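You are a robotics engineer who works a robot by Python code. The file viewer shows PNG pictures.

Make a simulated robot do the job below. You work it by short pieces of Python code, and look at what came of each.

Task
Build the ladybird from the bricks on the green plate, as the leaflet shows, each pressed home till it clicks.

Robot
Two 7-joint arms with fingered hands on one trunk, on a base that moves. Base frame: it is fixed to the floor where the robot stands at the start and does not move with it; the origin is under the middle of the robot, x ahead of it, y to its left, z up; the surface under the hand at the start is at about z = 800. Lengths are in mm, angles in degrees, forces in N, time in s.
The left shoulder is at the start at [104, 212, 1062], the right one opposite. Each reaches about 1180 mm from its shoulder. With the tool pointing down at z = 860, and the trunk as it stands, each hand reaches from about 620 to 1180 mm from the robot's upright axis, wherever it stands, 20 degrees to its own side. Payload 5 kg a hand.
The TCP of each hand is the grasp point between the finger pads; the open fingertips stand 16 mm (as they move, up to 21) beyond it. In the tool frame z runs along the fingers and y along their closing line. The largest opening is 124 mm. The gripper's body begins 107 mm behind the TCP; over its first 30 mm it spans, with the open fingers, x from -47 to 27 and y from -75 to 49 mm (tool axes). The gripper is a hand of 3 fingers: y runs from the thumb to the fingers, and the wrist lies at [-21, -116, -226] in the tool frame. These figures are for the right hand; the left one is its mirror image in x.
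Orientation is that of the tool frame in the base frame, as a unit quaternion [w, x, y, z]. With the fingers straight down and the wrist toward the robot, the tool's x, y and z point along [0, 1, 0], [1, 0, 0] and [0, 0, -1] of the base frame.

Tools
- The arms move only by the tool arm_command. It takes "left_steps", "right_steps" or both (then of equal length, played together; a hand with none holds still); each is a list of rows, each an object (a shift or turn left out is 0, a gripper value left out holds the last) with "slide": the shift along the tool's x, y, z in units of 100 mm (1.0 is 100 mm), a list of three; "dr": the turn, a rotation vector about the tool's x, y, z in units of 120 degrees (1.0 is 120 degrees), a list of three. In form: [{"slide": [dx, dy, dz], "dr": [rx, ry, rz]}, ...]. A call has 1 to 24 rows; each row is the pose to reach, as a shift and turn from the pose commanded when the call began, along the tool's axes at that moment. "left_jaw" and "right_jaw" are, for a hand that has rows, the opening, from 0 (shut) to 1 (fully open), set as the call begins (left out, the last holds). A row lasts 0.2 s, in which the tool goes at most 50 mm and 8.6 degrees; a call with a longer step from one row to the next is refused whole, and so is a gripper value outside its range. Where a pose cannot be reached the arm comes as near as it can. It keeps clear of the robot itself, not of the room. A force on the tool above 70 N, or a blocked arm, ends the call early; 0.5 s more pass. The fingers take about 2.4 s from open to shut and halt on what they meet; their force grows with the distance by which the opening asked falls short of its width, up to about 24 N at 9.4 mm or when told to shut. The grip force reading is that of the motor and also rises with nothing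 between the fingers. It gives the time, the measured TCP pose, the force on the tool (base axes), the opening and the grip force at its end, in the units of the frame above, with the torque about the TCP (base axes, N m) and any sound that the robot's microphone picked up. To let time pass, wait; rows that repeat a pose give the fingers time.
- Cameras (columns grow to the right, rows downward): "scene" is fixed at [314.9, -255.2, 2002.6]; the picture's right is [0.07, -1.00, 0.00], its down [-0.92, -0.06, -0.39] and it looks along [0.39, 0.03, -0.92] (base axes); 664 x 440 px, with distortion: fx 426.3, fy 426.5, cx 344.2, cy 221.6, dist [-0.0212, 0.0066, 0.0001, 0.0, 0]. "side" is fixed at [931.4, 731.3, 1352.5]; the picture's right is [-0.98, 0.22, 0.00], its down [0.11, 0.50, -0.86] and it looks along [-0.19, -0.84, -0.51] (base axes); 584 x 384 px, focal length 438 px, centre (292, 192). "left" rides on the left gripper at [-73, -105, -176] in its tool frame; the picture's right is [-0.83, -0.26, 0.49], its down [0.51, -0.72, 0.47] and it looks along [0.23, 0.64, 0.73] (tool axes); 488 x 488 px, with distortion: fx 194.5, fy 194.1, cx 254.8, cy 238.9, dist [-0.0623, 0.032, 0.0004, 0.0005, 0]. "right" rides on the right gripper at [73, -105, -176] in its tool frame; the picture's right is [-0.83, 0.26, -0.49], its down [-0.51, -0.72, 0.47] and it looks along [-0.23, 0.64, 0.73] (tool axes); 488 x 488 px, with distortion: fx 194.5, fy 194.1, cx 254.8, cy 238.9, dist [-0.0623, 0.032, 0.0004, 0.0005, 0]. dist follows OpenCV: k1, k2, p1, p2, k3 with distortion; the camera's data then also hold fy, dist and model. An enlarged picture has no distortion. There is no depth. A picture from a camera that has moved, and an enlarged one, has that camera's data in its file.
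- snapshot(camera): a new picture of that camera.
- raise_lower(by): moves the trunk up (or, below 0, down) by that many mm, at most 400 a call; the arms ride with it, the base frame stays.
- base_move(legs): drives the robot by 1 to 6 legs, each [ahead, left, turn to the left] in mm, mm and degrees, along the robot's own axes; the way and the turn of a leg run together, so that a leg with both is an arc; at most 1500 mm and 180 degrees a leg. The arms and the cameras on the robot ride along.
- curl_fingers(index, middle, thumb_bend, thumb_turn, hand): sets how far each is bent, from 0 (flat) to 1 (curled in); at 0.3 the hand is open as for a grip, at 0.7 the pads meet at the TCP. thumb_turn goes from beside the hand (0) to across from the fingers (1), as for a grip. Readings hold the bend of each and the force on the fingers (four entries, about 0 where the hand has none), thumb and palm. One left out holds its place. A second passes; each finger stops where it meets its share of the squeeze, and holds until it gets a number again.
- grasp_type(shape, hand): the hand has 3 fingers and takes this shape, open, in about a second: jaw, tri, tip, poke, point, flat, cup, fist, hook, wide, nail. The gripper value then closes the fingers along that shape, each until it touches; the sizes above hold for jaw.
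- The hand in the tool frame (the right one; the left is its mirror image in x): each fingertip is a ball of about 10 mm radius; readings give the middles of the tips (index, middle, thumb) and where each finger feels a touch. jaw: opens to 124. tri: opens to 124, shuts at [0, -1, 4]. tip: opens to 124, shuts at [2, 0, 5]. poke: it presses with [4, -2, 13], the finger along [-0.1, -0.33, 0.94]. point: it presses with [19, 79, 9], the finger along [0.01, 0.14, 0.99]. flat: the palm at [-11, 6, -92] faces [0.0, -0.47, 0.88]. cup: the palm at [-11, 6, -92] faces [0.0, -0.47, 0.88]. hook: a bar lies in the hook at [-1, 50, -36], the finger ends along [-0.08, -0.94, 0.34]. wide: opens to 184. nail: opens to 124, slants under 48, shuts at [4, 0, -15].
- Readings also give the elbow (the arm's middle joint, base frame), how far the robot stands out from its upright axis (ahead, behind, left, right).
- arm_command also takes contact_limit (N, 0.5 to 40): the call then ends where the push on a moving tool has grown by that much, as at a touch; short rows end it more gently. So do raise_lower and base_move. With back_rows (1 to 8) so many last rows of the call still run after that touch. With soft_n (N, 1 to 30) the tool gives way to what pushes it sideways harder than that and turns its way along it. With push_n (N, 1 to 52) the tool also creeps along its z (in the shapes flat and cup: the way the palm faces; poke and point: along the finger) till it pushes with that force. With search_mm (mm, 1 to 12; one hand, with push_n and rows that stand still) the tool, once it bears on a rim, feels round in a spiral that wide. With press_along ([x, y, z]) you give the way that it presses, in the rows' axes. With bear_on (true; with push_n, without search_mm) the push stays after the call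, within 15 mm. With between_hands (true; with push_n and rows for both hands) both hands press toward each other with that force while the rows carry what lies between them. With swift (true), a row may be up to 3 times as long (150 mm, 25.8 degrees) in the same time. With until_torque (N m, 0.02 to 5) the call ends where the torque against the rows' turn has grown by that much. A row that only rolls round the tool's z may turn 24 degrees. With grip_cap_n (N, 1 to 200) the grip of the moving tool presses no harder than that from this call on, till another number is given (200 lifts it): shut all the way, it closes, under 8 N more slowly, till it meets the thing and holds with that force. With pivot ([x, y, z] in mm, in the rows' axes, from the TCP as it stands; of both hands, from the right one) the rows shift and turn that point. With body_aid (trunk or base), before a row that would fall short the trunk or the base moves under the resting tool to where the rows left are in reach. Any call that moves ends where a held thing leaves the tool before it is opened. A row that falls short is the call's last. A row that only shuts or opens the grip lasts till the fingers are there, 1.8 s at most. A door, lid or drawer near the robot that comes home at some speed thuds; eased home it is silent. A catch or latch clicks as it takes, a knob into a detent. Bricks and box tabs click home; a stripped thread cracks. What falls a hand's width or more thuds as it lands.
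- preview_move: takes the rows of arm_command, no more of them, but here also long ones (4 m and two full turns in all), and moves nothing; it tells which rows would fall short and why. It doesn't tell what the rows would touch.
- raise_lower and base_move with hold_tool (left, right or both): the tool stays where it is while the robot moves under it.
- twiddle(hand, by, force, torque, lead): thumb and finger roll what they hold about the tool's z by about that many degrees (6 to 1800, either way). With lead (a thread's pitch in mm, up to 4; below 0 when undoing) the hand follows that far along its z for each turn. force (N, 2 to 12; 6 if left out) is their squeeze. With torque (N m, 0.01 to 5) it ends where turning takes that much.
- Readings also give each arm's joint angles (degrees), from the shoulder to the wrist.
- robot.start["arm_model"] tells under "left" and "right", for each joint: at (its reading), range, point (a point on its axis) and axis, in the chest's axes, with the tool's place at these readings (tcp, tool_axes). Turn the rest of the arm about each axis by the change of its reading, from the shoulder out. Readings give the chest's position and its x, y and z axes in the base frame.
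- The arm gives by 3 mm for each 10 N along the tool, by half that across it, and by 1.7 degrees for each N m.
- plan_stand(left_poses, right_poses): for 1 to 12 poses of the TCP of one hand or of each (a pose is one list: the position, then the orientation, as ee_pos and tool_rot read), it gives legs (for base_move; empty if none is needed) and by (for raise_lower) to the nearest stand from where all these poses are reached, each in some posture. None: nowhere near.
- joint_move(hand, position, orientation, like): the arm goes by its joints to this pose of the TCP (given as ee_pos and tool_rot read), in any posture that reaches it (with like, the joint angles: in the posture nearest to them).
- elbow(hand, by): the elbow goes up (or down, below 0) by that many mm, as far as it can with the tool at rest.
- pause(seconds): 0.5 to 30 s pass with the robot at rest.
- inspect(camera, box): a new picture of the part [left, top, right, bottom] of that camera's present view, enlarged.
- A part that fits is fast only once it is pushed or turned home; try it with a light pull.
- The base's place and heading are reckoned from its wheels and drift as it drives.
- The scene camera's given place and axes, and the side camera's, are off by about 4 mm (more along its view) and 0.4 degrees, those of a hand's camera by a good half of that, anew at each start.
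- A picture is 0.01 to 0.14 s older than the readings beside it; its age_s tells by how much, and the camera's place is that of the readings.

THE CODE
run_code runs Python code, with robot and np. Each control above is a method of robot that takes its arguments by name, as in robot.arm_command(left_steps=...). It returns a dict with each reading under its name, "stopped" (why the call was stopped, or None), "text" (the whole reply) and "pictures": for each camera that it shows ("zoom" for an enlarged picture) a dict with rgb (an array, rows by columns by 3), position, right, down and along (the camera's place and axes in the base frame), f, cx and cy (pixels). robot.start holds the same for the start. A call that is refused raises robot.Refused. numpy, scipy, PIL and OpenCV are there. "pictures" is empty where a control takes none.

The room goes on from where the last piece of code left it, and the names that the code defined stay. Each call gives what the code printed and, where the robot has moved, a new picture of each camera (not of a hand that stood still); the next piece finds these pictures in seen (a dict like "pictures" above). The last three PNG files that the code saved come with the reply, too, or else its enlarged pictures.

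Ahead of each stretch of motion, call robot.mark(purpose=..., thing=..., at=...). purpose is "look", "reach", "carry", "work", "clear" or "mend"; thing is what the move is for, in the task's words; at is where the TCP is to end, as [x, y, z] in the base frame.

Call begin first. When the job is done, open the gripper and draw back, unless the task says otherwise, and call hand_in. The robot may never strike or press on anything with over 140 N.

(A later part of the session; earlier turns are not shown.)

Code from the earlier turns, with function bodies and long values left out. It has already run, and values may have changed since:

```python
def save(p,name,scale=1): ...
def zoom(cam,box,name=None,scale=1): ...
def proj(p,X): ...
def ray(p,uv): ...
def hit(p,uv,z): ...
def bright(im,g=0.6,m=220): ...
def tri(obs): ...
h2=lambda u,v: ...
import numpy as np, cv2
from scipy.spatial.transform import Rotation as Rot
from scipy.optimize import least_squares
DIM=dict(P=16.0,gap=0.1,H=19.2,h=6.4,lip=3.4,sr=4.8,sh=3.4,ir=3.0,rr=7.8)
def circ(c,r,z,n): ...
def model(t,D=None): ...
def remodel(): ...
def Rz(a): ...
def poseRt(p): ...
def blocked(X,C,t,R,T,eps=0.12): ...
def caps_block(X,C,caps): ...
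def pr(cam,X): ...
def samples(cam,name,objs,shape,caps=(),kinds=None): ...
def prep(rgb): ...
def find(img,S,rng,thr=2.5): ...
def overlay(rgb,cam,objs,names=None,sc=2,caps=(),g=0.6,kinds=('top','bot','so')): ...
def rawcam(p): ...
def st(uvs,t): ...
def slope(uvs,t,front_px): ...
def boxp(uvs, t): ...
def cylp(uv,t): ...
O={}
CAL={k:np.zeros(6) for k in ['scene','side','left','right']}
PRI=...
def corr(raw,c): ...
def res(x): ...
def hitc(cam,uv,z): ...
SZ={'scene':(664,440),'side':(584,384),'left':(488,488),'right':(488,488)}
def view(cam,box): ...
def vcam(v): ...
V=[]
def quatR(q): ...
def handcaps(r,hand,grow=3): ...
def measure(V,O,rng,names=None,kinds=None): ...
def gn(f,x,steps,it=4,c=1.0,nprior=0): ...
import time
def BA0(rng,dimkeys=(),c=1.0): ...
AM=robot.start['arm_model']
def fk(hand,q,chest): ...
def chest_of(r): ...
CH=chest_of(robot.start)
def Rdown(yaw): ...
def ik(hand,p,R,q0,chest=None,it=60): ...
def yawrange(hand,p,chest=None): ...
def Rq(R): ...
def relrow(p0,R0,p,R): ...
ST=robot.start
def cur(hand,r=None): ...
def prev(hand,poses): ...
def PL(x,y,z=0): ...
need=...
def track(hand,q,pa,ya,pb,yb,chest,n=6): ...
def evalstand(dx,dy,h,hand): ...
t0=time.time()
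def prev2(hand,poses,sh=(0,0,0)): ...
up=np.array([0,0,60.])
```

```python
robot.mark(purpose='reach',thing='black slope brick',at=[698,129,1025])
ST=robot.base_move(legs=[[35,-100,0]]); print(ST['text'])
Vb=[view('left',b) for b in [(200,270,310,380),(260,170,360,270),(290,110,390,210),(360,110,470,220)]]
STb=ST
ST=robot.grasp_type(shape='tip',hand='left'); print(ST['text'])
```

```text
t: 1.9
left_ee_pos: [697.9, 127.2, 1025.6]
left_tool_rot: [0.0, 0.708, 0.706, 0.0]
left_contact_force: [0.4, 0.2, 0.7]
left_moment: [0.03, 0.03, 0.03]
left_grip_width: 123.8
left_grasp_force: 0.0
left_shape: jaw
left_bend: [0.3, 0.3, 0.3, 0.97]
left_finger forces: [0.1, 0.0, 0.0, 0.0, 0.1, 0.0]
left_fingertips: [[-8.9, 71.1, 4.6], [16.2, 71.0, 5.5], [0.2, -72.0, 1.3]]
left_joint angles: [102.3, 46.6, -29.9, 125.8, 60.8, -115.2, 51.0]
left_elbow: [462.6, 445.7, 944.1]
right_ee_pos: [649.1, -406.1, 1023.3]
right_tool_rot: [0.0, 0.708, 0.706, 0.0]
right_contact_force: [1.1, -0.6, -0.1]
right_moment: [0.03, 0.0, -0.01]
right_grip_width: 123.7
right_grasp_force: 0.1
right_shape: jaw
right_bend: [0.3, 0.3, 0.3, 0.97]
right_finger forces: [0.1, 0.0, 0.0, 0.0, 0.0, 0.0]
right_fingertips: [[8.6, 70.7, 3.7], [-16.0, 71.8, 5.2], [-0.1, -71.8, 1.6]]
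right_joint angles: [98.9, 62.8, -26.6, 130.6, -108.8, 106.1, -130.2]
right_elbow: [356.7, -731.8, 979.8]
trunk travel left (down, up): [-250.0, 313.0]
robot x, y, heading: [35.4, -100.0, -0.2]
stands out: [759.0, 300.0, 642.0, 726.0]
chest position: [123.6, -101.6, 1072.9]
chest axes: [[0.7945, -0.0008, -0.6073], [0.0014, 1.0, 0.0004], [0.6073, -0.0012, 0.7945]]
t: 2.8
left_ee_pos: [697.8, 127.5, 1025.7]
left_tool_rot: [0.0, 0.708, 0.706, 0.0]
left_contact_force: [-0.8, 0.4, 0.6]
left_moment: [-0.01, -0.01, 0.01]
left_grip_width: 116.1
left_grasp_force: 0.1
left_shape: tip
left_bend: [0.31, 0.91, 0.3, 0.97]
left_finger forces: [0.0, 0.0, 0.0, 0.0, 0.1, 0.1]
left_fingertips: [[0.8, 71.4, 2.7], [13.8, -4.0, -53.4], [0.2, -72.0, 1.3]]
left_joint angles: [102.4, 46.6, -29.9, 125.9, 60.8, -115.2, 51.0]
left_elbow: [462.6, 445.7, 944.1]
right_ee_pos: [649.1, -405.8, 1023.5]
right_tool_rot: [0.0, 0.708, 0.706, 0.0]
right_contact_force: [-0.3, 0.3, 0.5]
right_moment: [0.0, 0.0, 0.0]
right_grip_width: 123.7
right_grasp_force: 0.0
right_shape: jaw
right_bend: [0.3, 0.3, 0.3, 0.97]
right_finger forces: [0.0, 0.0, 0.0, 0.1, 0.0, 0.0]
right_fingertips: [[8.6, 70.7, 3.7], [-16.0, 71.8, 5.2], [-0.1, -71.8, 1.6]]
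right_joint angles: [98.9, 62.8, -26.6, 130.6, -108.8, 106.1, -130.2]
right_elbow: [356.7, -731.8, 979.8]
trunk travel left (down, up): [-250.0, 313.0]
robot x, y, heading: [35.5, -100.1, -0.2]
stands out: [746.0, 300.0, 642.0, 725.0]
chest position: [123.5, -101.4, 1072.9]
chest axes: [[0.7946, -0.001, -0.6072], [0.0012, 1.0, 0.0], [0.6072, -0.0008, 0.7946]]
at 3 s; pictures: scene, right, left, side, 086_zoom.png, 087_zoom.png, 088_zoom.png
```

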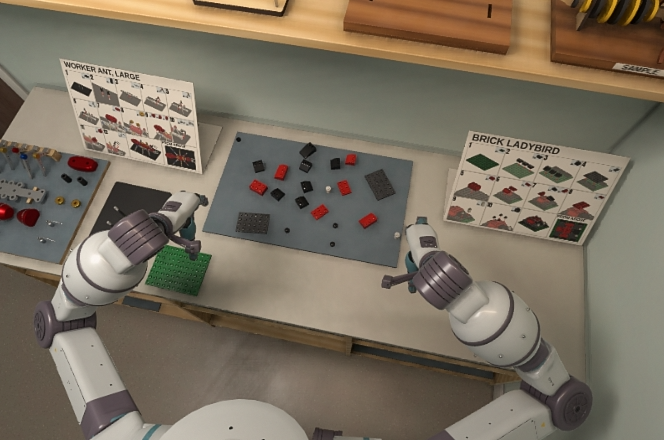

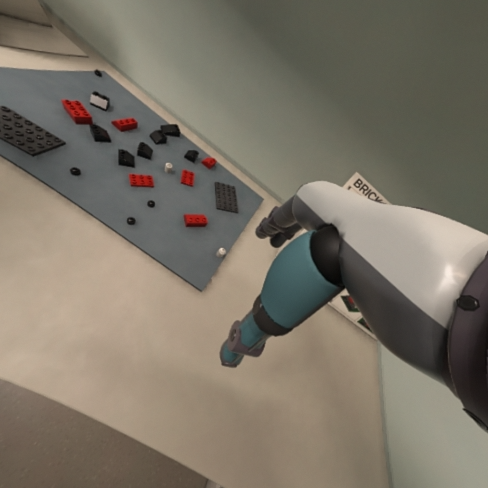

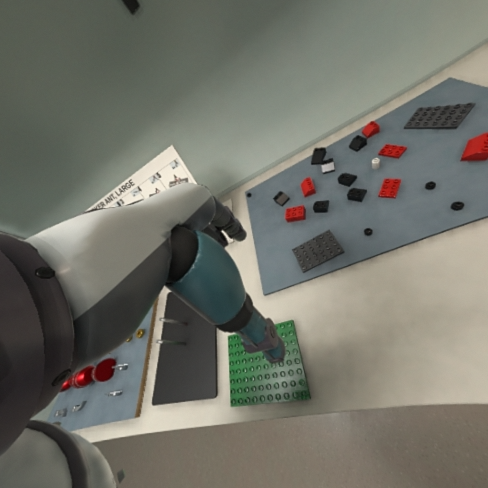

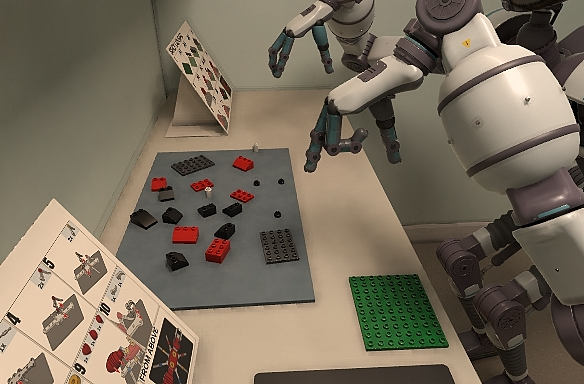

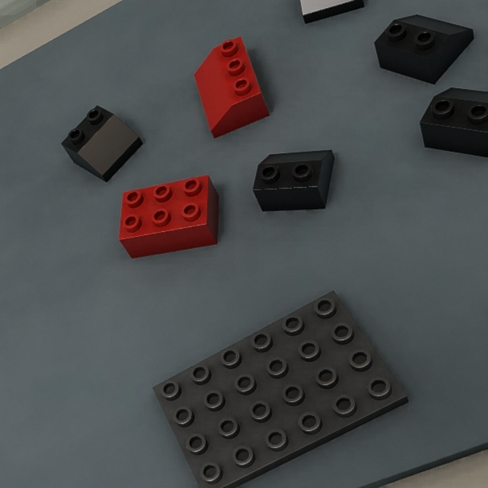

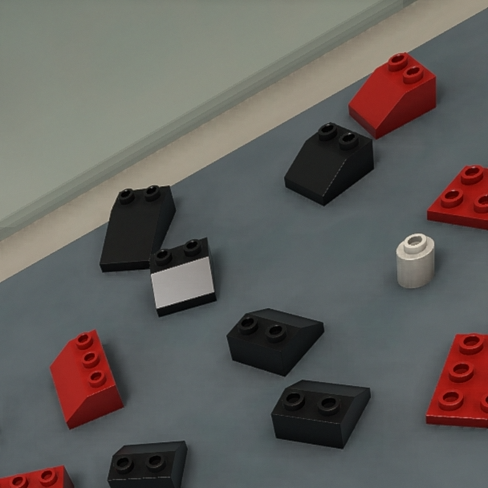

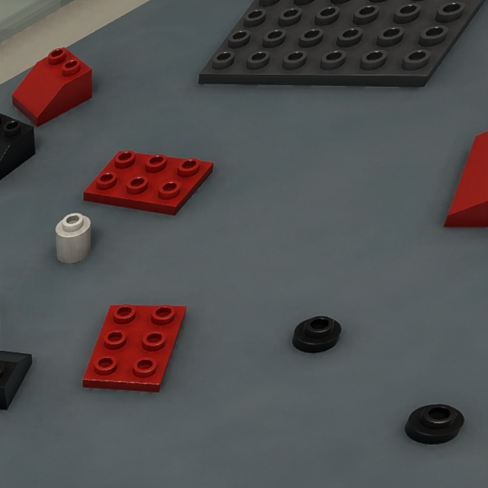

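```python
DIM['P']=16.0; remodel()
BA0(2.5,('H','h','lip','sr','sh','ir','rr','gap'),c=.6);BA0(2,('H','h','lip','sr','sh','ir','rr','gap'),c=.5)
print(CAL); O_init={k:[v[0],v[1].copy()] for k,v in O.items()}
from scipy.spatial.transform import Slerp
def yaw_of(R): return np.degrees(np.arctan2(R[1,1],R[0,1]))
def pathrows(wps,p0,R0,vmax=40,wmax=8,rnd=25,minrows=2):
    """wps: list of (p,R); corners rounded; returns absolute poses per row"""
    P=[np.array(p0,float)]+[np.array(w[0],float) for w in wps]; Rs=[R0]+[w[1] for w in wps]
    pts=[];rots=[]
    for i in range(len(P)-1):
        n=max(2,int(max(np.linalg.norm(P[i+1]-P[i]),5*np.degrees(Rot.from_matrix(Rs[i].T@Rs[i+1]).magnitude()))))
        s_=np.arange(n)/n; pts.append(P[i]+(P[i+1]-P[i])*s_[:,None]); rots.append(Slerp([0,1],Rot.from_matrix([Rs[i],Rs[i+1]]))(s_).as_quat())
    pts=np.vstack(pts+[P[-1][None]]); q=np.vstack(rots+[Rot.from_matrix(Rs[-1]).as_quat()[None]])
    for i in range(1,len(q)):
        if q[i]@q[i-1]<0: q[i]=-q[i]
    Y=np.c_[pts,q]
    if rnd and len(wps)>1:
        Y2=Y.copy(); cs=np.vstack([np.zeros(7),np.cumsum(Y,0)])
        for i in range(len(Y)):
            k=min(rnd,i,len(Y)-1-i); Y2[i]=(cs[i+k+1]-cs[i-k])/(2*k+1)
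        Y=Y2
    RR=Rot.from_quat(Y[:,3:]); d=np.maximum(np.linalg.norm(np.diff(Y[:,:3],axis=0),axis=1)/vmax,np.degrees((RR[:-1].inv()*RR[1:]).magnitude())/wmax)+1e-9
    S=np.r_[0,np.cumsum(d)]; L=S[-1]
    n=max(minrows,int(np.ceil(L+1.2)))
    v=np.ones(n); 
    if n>2: v[0]=0.5; v[-1]=0.3
    if n>5: v[-2]=0.7
    while L/v.sum()>1.0: v=np.insert(v,1,1.0)
    tt=np.cumsum(v)/v.sum()*L
    Yi=np.stack([np.interp(tt,S,Y[:,k]) for k in range(7)],1)
    return [(y[:3],Rot.from_quat(y[3:]).as_matrix()) for y in Yi]
LOG=[]
def brief(r):
    s_='t %.1f pos %s yaw %.1f F %s w %.1f gf %.1f ff %s tips %s elb %s'%(r['t'],r['left_ee_pos'],yaw_of(quatR(r['left_tool_rot'])),r['left_contact_force'],r['left_grip_width'],r['left_grasp_force'],r['left_finger forces'],[r['left_fingertips'][0],r['left_fingertips'][2]],r['left_elbow'])
    ex=[l for l in r['text'].split('\n') if not l.startswith(('t:','left_ee','left_tool','left_contact','left_moment','left_gr','left_shape','left_bend','left_finger','left_joint','left_elbow','right_','trunk travel','robot x','stands out','chest '))]
    return s_+(' STOPPED:'+str(r['stopped']) if r['stopped'] else '')+(' | '+' / '.join(ex) if ex else '')
def cmd(rows,**kw):
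    global ST
    ST=robot.arm_command(left_steps=rows,**kw); LOG.append({k:v for k,v in ST.items() if k!='pictures'}); print(brief(ST)); return ST
def go(wps,jaw=None,vmax=40,wmax=8,rnd=25,minrows=2,check=True,**kw):
    p0,R0=cur('left'); poses=pathrows(wps,p0,R0,vmax,wmax,rnd,minrows)
    nch=int(np.ceil(len(poses)/24)); per=int(np.ceil(len(poses)/nch))
    if nch==1 and np.degrees(max(Rot.from_matrix(R0.T@R).magnitude() for _,R in poses))>172: per=int(np.ceil(len(poses)/2))
    for i in range(0,len(poses),per):
        rows=[relrow(p0,R0,p,R) for p,R in poses[i:i+per]]
        if check and len(poses)>4:
            tx=robot.preview_move(left_steps=rows)['text'].split('\n')[0]
            if 'every row' not in tx: raise RuntimeError(tx)
        k2=dict(kw)
        if jaw is not None and i==0: k2['left_jaw']=float(jaw)
        r=cmd(rows,**k2)
        if r['stopped']: return r
        p0,R0=poses[min(i+per,len(poses))-1]
    return r
tgt=O['S5'][1][:3]+[0,0,55]
robot.mark(purpose='reach',thing='black slope brick',at=[float(a) for a in tgt])
r=go([(tgt+[-30,20,50],Rdown(-30)),(tgt,Rdown(-37))],jaw=44/124)
print(ST['left_joint angles'],ST['chest position'])
```

```text
2.5 30694 med 0.1756643480205743 z [807.65 799.79] {'P': 16.0, 'gap': np.float64(0.29), 'H': np.float64(18.76), 'h': np.float64(5.96), 'lip': np.float64(6.71), 'sr': np.float64(4.54), 'sh': np.float64(4.18), 'ir': np.float64(2.9), 'rr': np.float64(7.72)}
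2 30577 med 0.1637286582472849 z [807.62 799.77] {'P': 16.0, 'gap': np.float64(0.29), 'H': np.float64(18.76), 'h': np.float64(5.97), 'lip': np.float64(6.71), 'sr': np.float64(4.56), 'sh': np.float64(4.18), 'ir': np.float64(2.9), 'rr': np.float64(7.72)}
{'scene': array([ 0.25,  0.03,  0.47,  3.6 ,  1.85, -5.92]), 'side': array([-0.33,  0.14, -0.06, -1.02,  0.73,  2.33]), 'left': array([-0.21,  0.33, -0.22, -0.63,  0.03, -3.74]), 'right': array([-0.05,  0.  , -0.12, -1.33, -0.87,  3.56])}
t 5.4 pos [908.1, -11.0, 862.7] yaw -36.7 F [0.2, -0.5, 0.3] w 45.0 gf 0.1 ff [0.0, 0.0, 0.0, 0.0, 0.0, 0.1] tips [[-1.2, 30.9, 5.1], [0.5, -32.8, 3.1]] elb [529.3, 343.9, 910.2] | left joints allow a turn about the tool's z of: [160.0, -170.0]
[102.5, 32.8, -48.9, 92.2, 61.9, -79.4, 9.2] [123.6, -101.2, 1072.9]
at 5 s; pictures: scene, left, side
```

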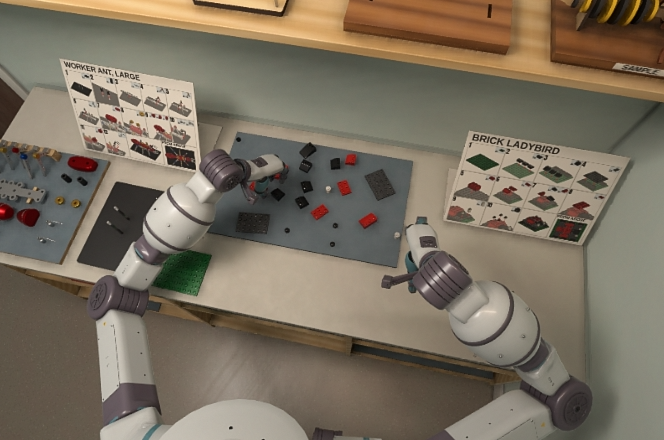

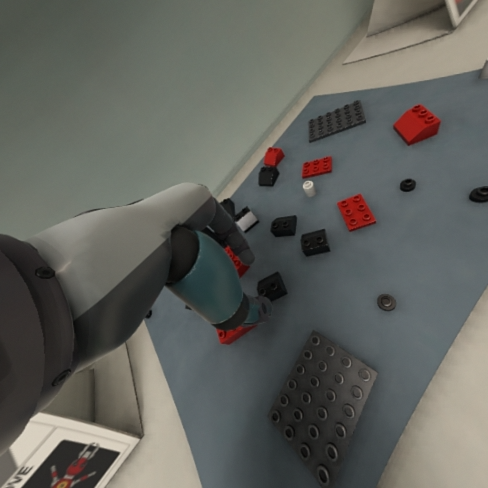

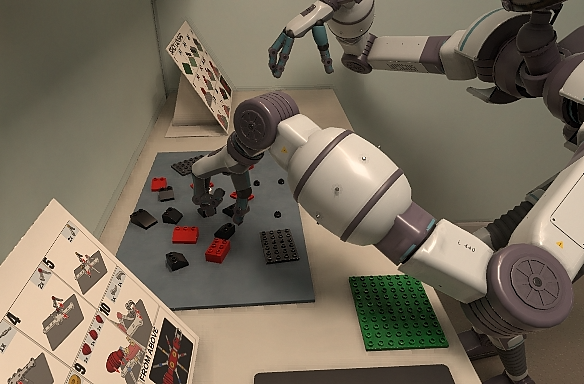

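```python
def box_around(cam,X,half):
    p=robot.snapshot(camera=cam)['pictures'][cam]; u=proj(p,X); W_,H_=SZ[cam]; hw=half; hh=half*H_/W_
    cx=np.clip(u[0],hw,W_-hw); cy=np.clip(u[1],hh,H_-hh); return (round(cx-hw),round(cy-hh),round(cx+hw),round(cy+hh))
def vat(cam,X,half=None): return view(cam,box_around(cam,X,half or {'scene':55,'side':48,'left':41,'right':41}[cam]))
p,R=cur('left')
v1=vat('side',p+[0,0,15]); v2=vat('left',p+[0,0,-15],60)
def tipsW(r=None):
    r=r or ST; p,R=cur('left',r); return np.array(r['left_fingertips'])@R.T+p
def drawtips(im,cam,tips,sc=2):
    for X,r_ in zip(tips,(9.2,9.2,10.5)):
        u=(pr(cam,X)+.5)*sc-.5; d=(X-cam['C']); rad=r_*cam['f']/(d@cam['R'][:,2])*sc
        cv2.circle(im,(int(u[0]),int(u[1])),int(rad),(0,255,255),1,cv2.LINE_AA)
    return im
save(drawtips(overlay(v1['rgb'],vcam(v1),O,names=['S5'],g=.5),vcam(v1),tipsW()),'a.png')
save(drawtips(overlay(v2['rgb'],vcam(v2),O,g=.5),vcam(v2),tipsW()),'b.png')
```

```text
at 5 s; pictures: a.png, b.png
```

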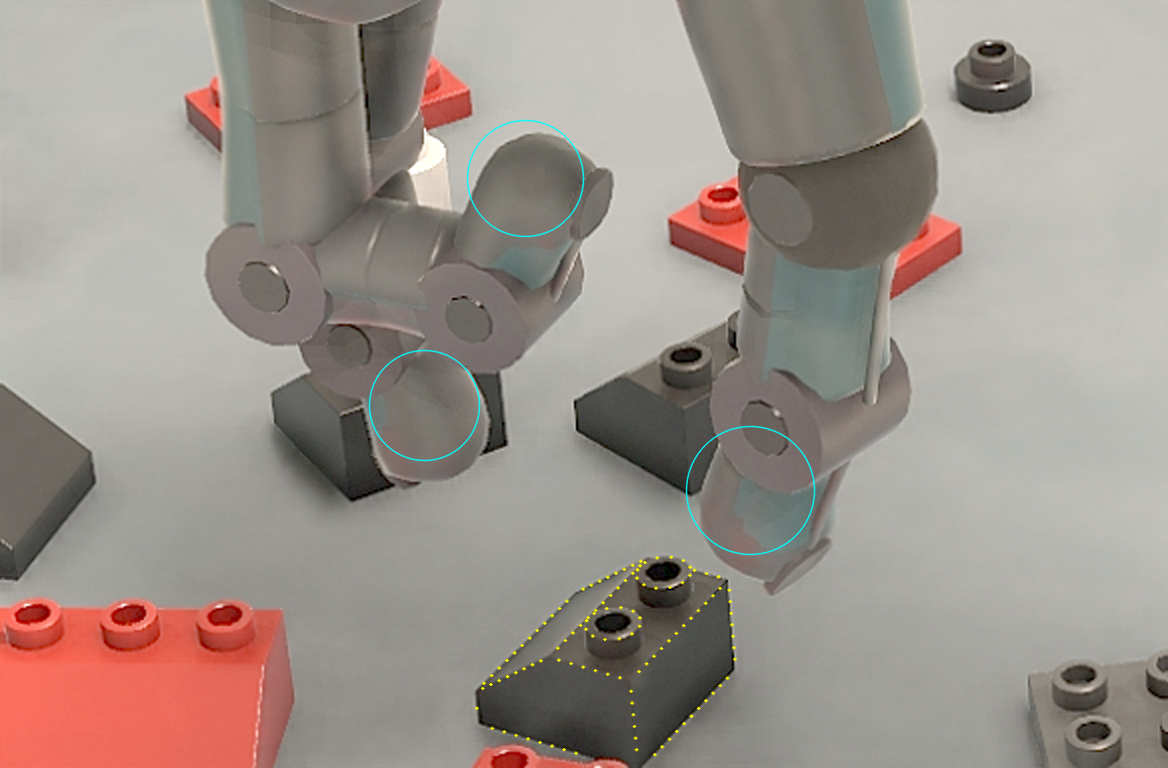

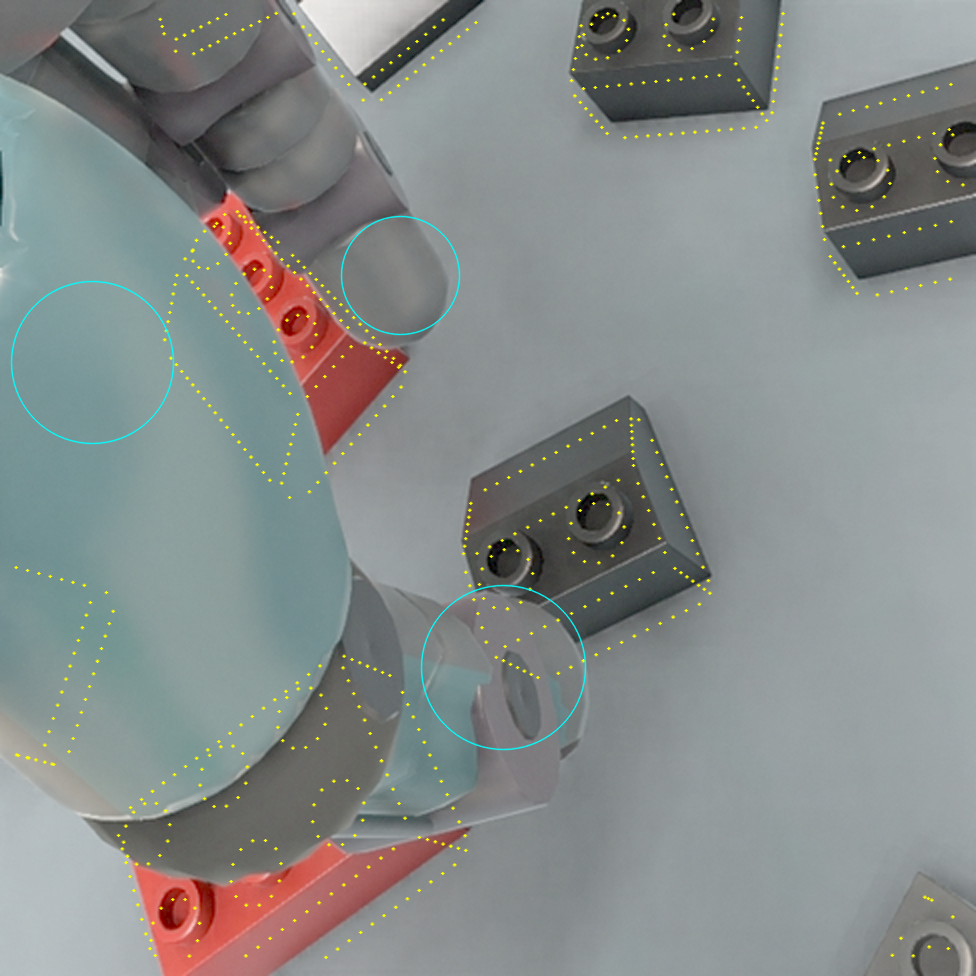

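```python
def T4(R,t): M=np.eye(4); M[:3,:3]=R; M[:3,3]=t; return M
def E6(c): return T4(Rot.from_rotvec(np.radians(c[:3])).as_matrix(),c[3:6])
def L6(M): return np.r_[np.degrees(Rot.from_matrix(M[:3,:3]).as_rotvec()),M[:3,3]]
inv=np.linalg.inv
WB=np.eye(4)   # base(odometry) -> world model
def camT(c): return T4(c['R'],c['C'])
def withT(raw,M): return dict(raw,R=M[:3,:3],C=M[:3,3])
def vcam(v):
    if v.get('T') is not None: return withT(v['raw'],v['T'])
    if v['cam']=='left': return withT(v['raw'],WB@camT(v['raw'])@E6(CAL['left']))
    return corr(v['raw'],CAL[v['cam']])
def capsW(r=None):
    r=r or ST; Tt=WB@T4(*cur('left',r)[::-1]); tips=np.array(r['left_fingertips']); out=[]
    def chain(pts,rads,n=4):
        for a,b,ra,rb in zip(pts[:-1],pts[1:],rads[:-1],rads[1:]):
            for s_ in np.linspace(0,1,n): out.append((Tt[:3,:3]@(np.array(a)*(1-s_)+np.array(b)*s_)+Tt[:3,3],ra+(rb-ra)*s_))
    i,m,t=tips
    chain([i,i+[0,10,-18],(i+[0,14,-42])*.6+np.array([-3,55,-38])*.4,[-5,40,-85]],[11.5,14,16,17])
    chain([t,t+[0,-11,-20],(t+[0,-11,-54])*.6+np.array([0,-50,-52])*.4,[-3,-38,-105]],[13,17,20,25],6)
    if r['left_shape'] in('tip','nail'): chain([m,m+[0,2,22],[16,40,-32],[18,40,-85]],[13,15,16,17])
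    else: chain([m,m+[0,10,-18],(m+[0,14,-42])*.6+np.array([16,58,-38])*.4,[18,40,-85]],[11.5,14,16,17])
    chain([[6,35,-92],[15,-40,-150],[21,-116,-226]],[27,38,50],6)
    return out
def locate(Vs,objs,names=None,rngs=(12,8,5,3,2),kinds=None,verbose=True):
    T0=camT(vcam(Vs[0])); x=np.zeros(6)
    for v in Vs: v['T']=T0
    for rng in rngs:
        M=measure(Vs,objs,rng,names,kinds if rng<6 else ('top','bot'))
        Xs=[m['L']@poseRt(objs[m['name']][1])[0].T+objs[m['name']][1][:3] for m in M]
        def f(x):
            Tm=T0@E6(x); return np.concatenate([((pr(withT(m['v']['raw'],Tm),X)-m['uv'])*m['n']).sum(1)*m['w'] for m,X in zip(M,Xs)]+[x/np.array([.5,.5,.5,4,4,4])])
        x,r,A=gn(f,x,1e-3,it=2,c=max(.5,rng/4),nprior=6)
        for v in Vs: v['T']=T0@E6(x)
    if verbose: print('locate n',len(r),'med %.2f'%np.median(np.abs(r)),'inl %.2f'%np.mean(np.abs(r)<.7),x)
    return T0@E6(x),A
STOPS=[]
def addstop(Vs,Tm,A):
    cov=inv(A)*4; STOPS.append(dict(raw=camT(Vs[0]['raw']),T=Tm,cov=cov))
def handeye(verbose=True):
    global WB
    def f(x):
        out=[]
        for s_ in STOPS:
            e=L6(inv(s_['T'])@Tc@E6(x[:6])@inv(Tc)@s_['raw']@E6(x[6:]))
            Lc=np.linalg.cholesky(s_['cov']+np.diag([.05,.05,.05,.25,.25,.25])**2); out.append(np.linalg.solve(Lc,e))
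        return np.concatenate(out+[x[:6]/[.3,.3,.4,4,4,4],x[6:]/PRI['left']])
    Tc=T4(np.eye(3),[800,50,820]); s_=least_squares(f,np.zeros(12),loss='soft_l1',f_scale=2)
    WB=Tc@E6(s_.x[:6])@inv(Tc); CAL['left']=s_.x[6:]
    if verbose: print('WB',s_.x[:6],'cam',s_.x[6:],'rms %.2f'%np.sqrt(np.mean(s_.fun**2)),'sd',np.sqrt(np.diag(inv(s_.jac.T@s_.jac))))
for v in V:
    if v['cam']=='left': v['T']=camT(corr(v['raw'],CAL['left']))
for v in Vb: v['caps']=handcaps(STb,'left')
Tm,A=locate(Vb,O); addstop(Vb,Tm,A)
Vc=[view('left',b) for b in [(225,205,335,315),(255,140,355,240),(300,90,400,190),(330,160,430,260),(265,325,385,445),(385,95,485,215)]]
for v in Vc: v['caps']=capsW()
Tm,A=locate(Vc,O); addstop(Vc,Tm,A)
handeye()
v2['T']=Tm
def tipsW(r=None):
    r=r or ST; Tt=WB@T4(*cur('left',r)[::-1]); return np.array(r['left_fingertips'])@Tt[:3,:3].T+Tt[:3,3]
save(drawtips(overlay(v1['rgb'],vcam(v1),O,caps=capsW(),g=.5),vcam(v1),tipsW()),'a.png')
save(drawtips(overlay(v2['rgb'],vcam(v2),O,caps=capsW(),g=.5),vcam(v2),tipsW()),'b.png')
v3=vat('scene',p); save(drawtips(overlay(v3['rgb'],vcam(v3),O,caps=capsW(),g=.5),vcam(v3),tipsW()),'c.png')
```

```text
locate n 5615 med 0.16 inl 0.94 [-0.11 -0.02 -0.01 -1.9   2.21  0.96]
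locate n 3984 med 0.20 inl 0.93 [-0.1  -0.07 -0.04  0.42  2.43 -0.98]
WB [-0.1   0.03  0.06 -2.39  3.6   1.11] cam [-0.31  0.24 -0.13  0.85 -0.86 -1.52] rms 0.47 sd [0.1  0.08 0.21 1.28 1.08 2.46 0.12 0.13 0.17 1.31 1.42 2.09]
at 5 s; pictures: a.png, b.png, c.png
```

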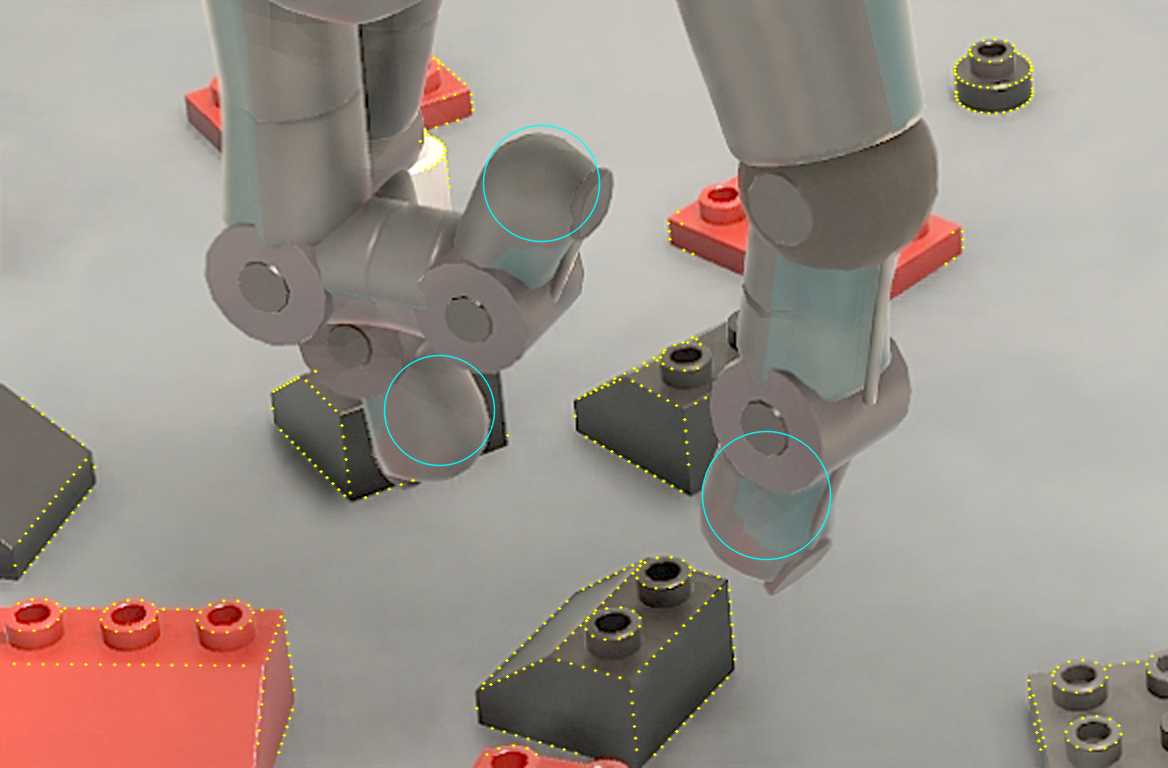

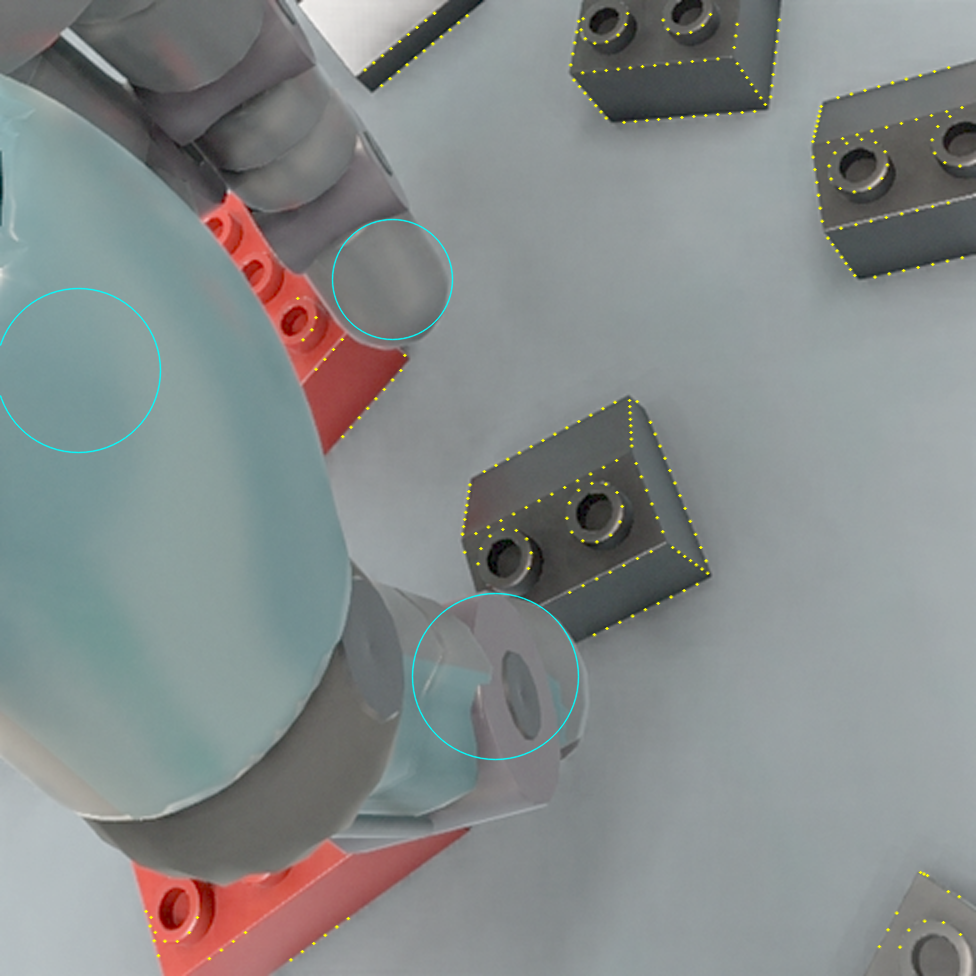

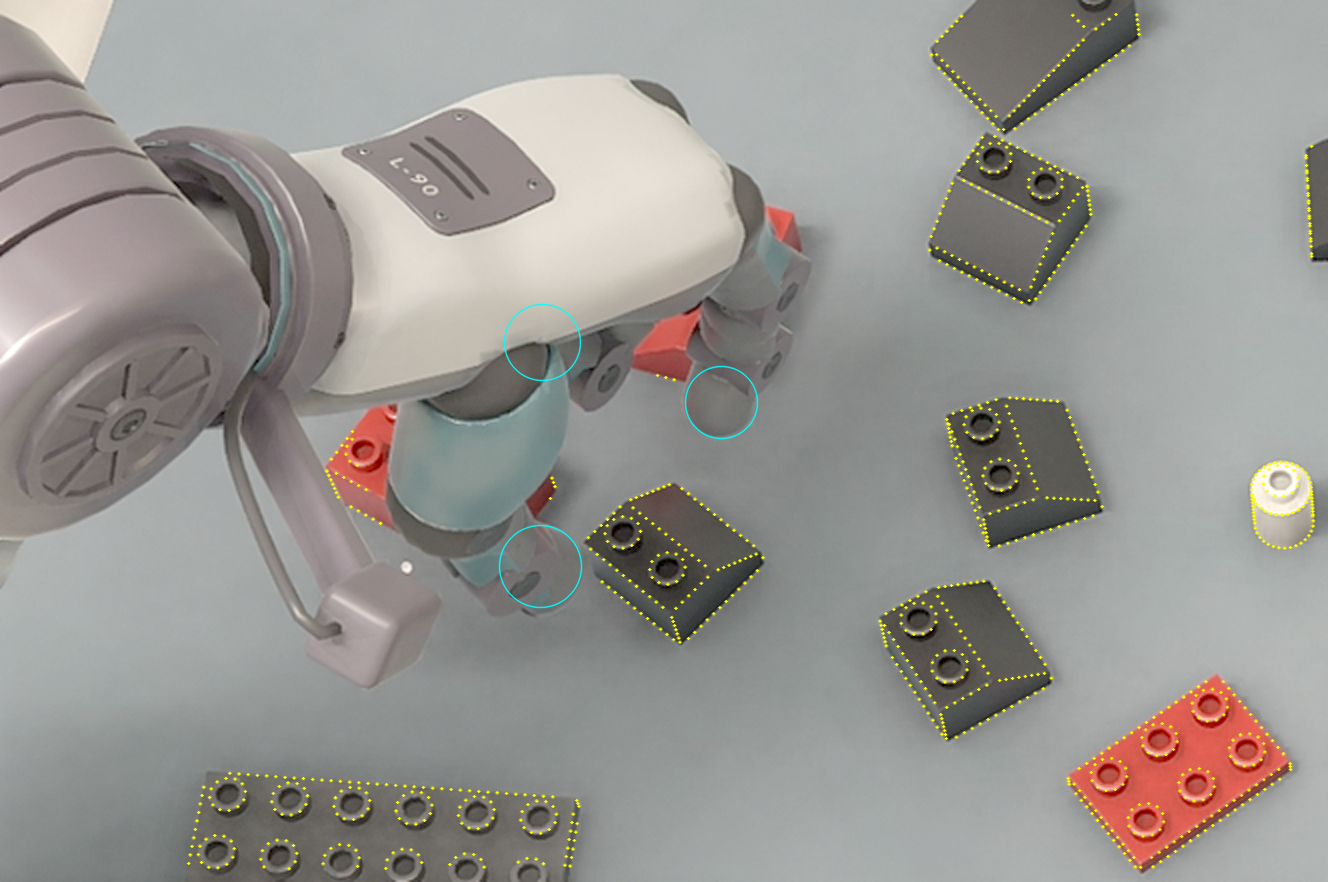

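```python
TIPOBS=[]
def addtip(v,i,px2,r=None):
    r=r or ST; Tt=T4(*cur('left',r)[::-1]); TIPOBS.append(dict(v=v,X=Tt[:3,:3]@np.array(r['left_fingertips'][i])+Tt[:3,3],uv=np.array(h2(*px2))))
addtip(v1,0,(431,420));addtip(v1,1,(540,193));addtip(v1,2,(766,509));addtip(v3,0,(719,402));addtip(v2,0,(387,284))
def handeye(verbose=True):
    global WB
    Tc=T4(np.eye(3),[800,50,820])
    def f(x):
        out=[]; B=Tc@E6(x[:6])@inv(Tc)
        for s_ in STOPS:
            e=L6(inv(s_['T'])@B@s_['raw']@E6(x[6:]))
            Lc=np.linalg.cholesky(s_['cov']+np.diag([.05,.05,.05,.25,.25,.25])**2); out.append(np.linalg.solve(Lc,e))
        for o in TIPOBS:
            cam=vcam(o['v']); X=B[:3,:3]@o['X']+B[:3,3]; out.append((pr(cam,X)-o['uv'])/cam['f']*((X-cam['C'])@cam['R'][:,2])/0.7)
        return np.concatenate(out+[x[:6]/[.3,.3,.4,4,4,4],x[6:]/PRI['left']])
    s_=least_squares(f,np.zeros(12),loss='soft_l1',f_scale=2)
    WB=Tc@E6(s_.x[:6])@inv(Tc); CAL['left']=s_.x[6:]
    if verbose: print('WB',s_.x[:6],'cam',s_.x[6:],'rms %.2f'%np.sqrt(np.mean(s_.fun**2)),'sd',np.sqrt(np.diag(inv(s_.jac.T@s_.jac)))[[3,4,5,9,10,11]])
handeye()
robot.mark(purpose='reach',thing='black slope brick',at=[908,-11,863])
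ST=robot.elbow(hand='left',by=100); print(brief(ST)); print(ST['left_joint angles'])
```

```text
WB [-0.1  -0.04  0.09 -1.72  4.35 -0.18] cam [-0.34  0.29 -0.11  0.8  -1.85 -2.78] rms 0.58 sd [0.41 0.46 0.51 0.51 0.49 0.53]
t 6.7 pos [909.1, -11.9, 862.9] yaw -36.7 F [0.1, 0.4, -0.4] w 45.0 gf 0.1 ff [0.1, 0.1, 0.0, 0.0, 0.0, 0.0] tips [[-1.7, 32.1, 5.2], [0.5, -32.8, 3.1]] elb [525.0, 390.0, 1009.4]
[118.5, 39.8, -73.8, 92.3, 74.0, -64.8, 15.6]
at 7 s; pictures: scene, side
```

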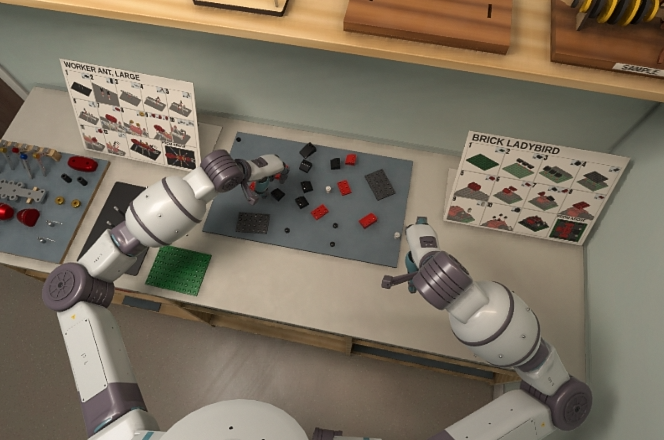

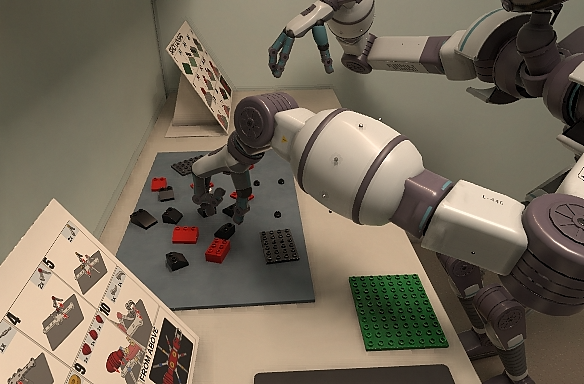

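```python
def toolW(r=None): return WB@T4(*cur('left',r)[::-1])
def B(Tw): M=inv(WB)@Tw; return (M[:3,3],M[:3,:3])
def objT(p): R,t=poseRt(p); return T4(R,t)
def shift(Tw,d): M=Tw.copy(); M[:3,3]+=np.array(d,float); return M
def tips_at(w):  # tool-frame tip middles when the pinch holds width w
    s_=(w+19.3)/2-0.5
    return np.array([-1.5,s_-0.5,5.3]),np.array([0.5,-s_-0.5,3.3])
def graspT(Tobj,li,lt,tips):
    """tool pose that puts the index and thumb middles at brick-local points"""
    ti,tt=tips; a=Tobj[:3,:3]@np.array(li,float)+Tobj[:3,3]; b=Tobj[:3,:3]@np.array(lt,float)+Tobj[:3,3]
    def fr(y,z): y=y/np.linalg.norm(y); x=np.cross(y,z); x/=np.linalg.norm(x); return np.c_[x,y,np.cross(x,y)]
    R=fr(a-b,np.array([0,0,-1.]))@fr(ti-tt,np.array([0,0,1.])).T
    return T4(R,(a+b)/2-R@(ti+tt)/2)
G=graspT(objT(O['S5'][1]),(0,-24.8,9.7),(0,26.2,14.4),tips_at(31.6)); print(G, yaw_of(G))
robot.mark(purpose='reach',thing='black slope brick',at=[float(a) for a in B(G)[0]])
go([B(shift(G,(0,0,25))),B(shift(G,(0,0,4)))],vmax=20)
print(tipsW()-O['S5'][1][:3])
p,R=cur('left'); go([B(shift(G,(0,0,-2.5)))],vmax=1.5,contact_limit=2,check=False)
print(tipsW()-O['S5'][1][:3])
v1=vat('side',G[:3,3]); v2=vat('left',G[:3,3])
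save(drawtips(overlay(v1['rgb'],vcam(v1),O,caps=capsW(),g=.5),vcam(v1),tipsW()),'a.png')
save(drawtips(overlay(v2['rgb'],vcam(v2),O,caps=capsW(),g=.5),vcam(v2),tipsW()),'b.png')
```

```text
[[  0.57   0.82  -0.04 907.69]
 [  0.82  -0.57   0.03 -10.58]
 [  0.    -0.05  -1.   823.94]
 [  0.     0.     0.     1.  ]] -34.71957602086055
t 7.8 pos [908.7, -15.0, 827.6] yaw -35.0 F [0.8, 0.3, -0.6] w 45.0 gf 0.1 ff [0.0, 0.0, 0.1, 0.0, 0.0, 0.0] tips [[-1.7, 32.1, 5.2], [0.5, -32.8, 3.1]] elb [533.7, 380.5, 1000.7] | left joints allow a turn about the tool's z of: [160.0, -180.0]
[[ 24.81 -19.02  13.09]
 [  6.35  12.19  76.36]
 [-27.01  19.78  18.62]]
t 9.1 pos [909.4, -13.5, 826.0] yaw -34.8 F [2.0, 1.9, 5.0] w 46.2 gf 0.1 ff [0.3, 0.0, 0.1, 0.1, 0.0, 0.0] tips [[-1.7, 32.1, 5.2], [0.5, -32.8, 3.1]] elb [530.8, 379.5, 999.8] | left joints allow a turn about the tool's z of: [160.0, -180.0]
[[ 25.63 -17.5   11.85]
 [  5.48  12.53  73.84]
 [-26.35  21.19  16.64]]
at 9 s; pictures: scene, left, side, a.png, b.png
```

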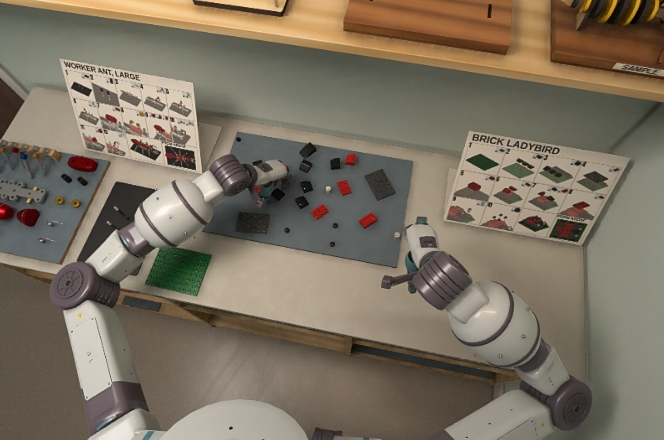

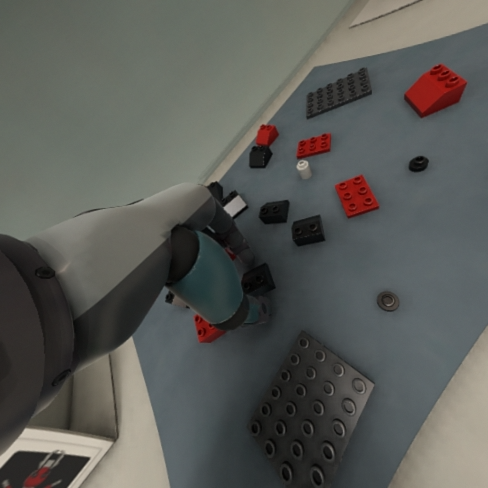

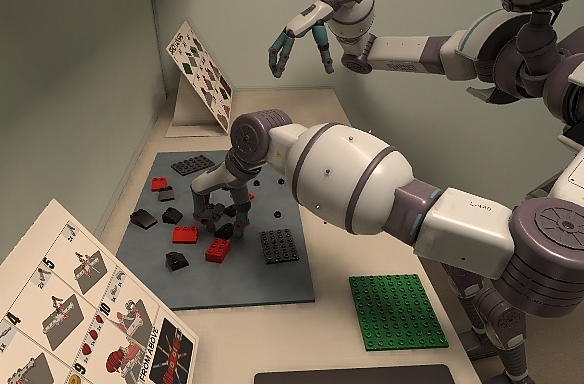

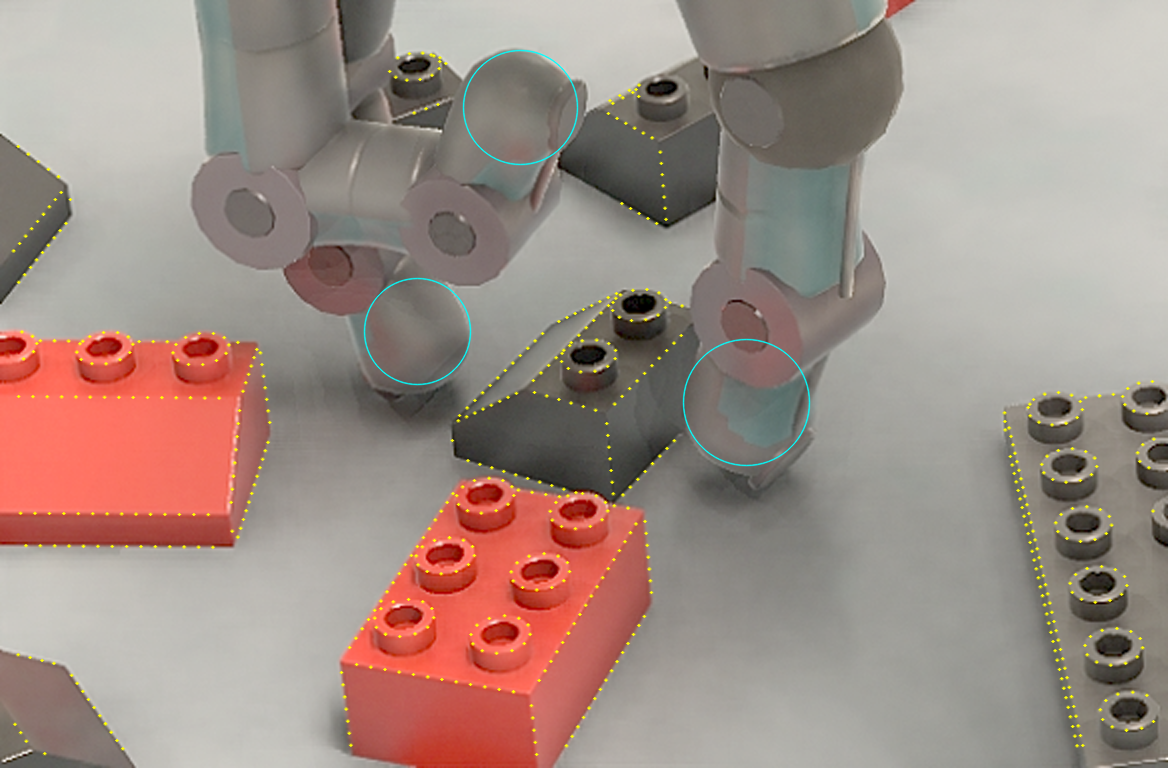

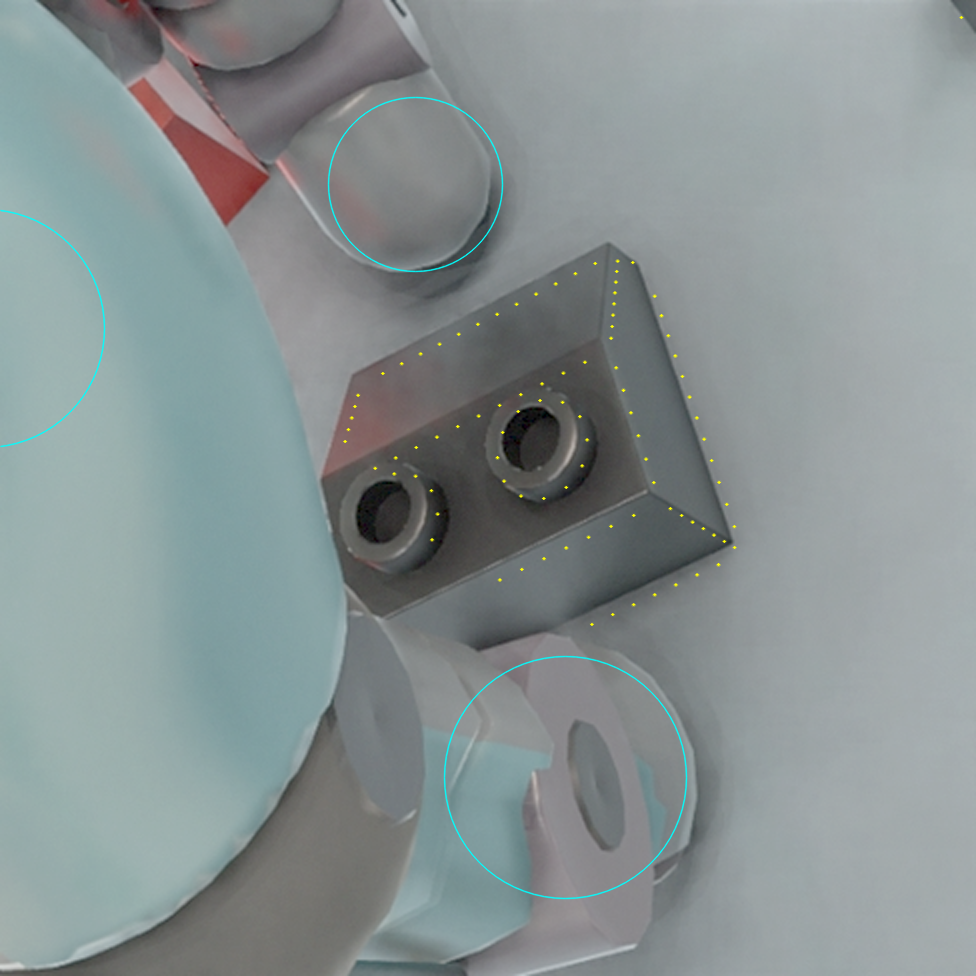

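```python
def handviews(boxes):
    Vs=[view('left',b) for b in boxes]; cp=capsW()
    for v in Vs: v['caps']=cp
    return Vs
Vd=handviews([(230,235,320,325),(245,170,345,270),(240,110,340,210),(320,130,420,230),(255,325,385,455),(390,55,488,153),(295,55,385,145)])
Tm,A=locate(Vd,O); addstop(Vd,Tm,A)
print('raw cam',Vd[0]['raw']['C'],'from reading',(T4(*cur('left')[::-1])@np.array([-73,-105,-176,1]))[:3])
for s_ in STOPS: print(L6(inv(s_['T'])@WB@s_['raw']@E6(CAL['left'])))
r=robot.snapshot(camera='left'); print(r.keys()); print(r['text'])
save(bright(v1['rgb'][120:230,150:260],.5),'a.png',8)
save(bright(v1['rgb'][150:260,320:430],.5),'b.png',8)
```

```text
locate n 3310 med 0.22 inl 0.92 [-0.06 -0.   -0.06  0.98  0.98  0.95]
raw cam [ 787.9  -18.5 1006.2] from reading [ 787.34  -18.47 1006.02]
[-0.01 -0.   -0.02  0.09 -0.16  0.07]
[ 0.02 -0.01  0.02 -0.1   0.16 -0.06]
[ 0.06  0.    0.06 -0.98 -0.98 -0.95]
dict_keys(['stopped', 'text', 'taken', 'pictures'])
taken
at 9 s; pictures: a.png, b.png
```

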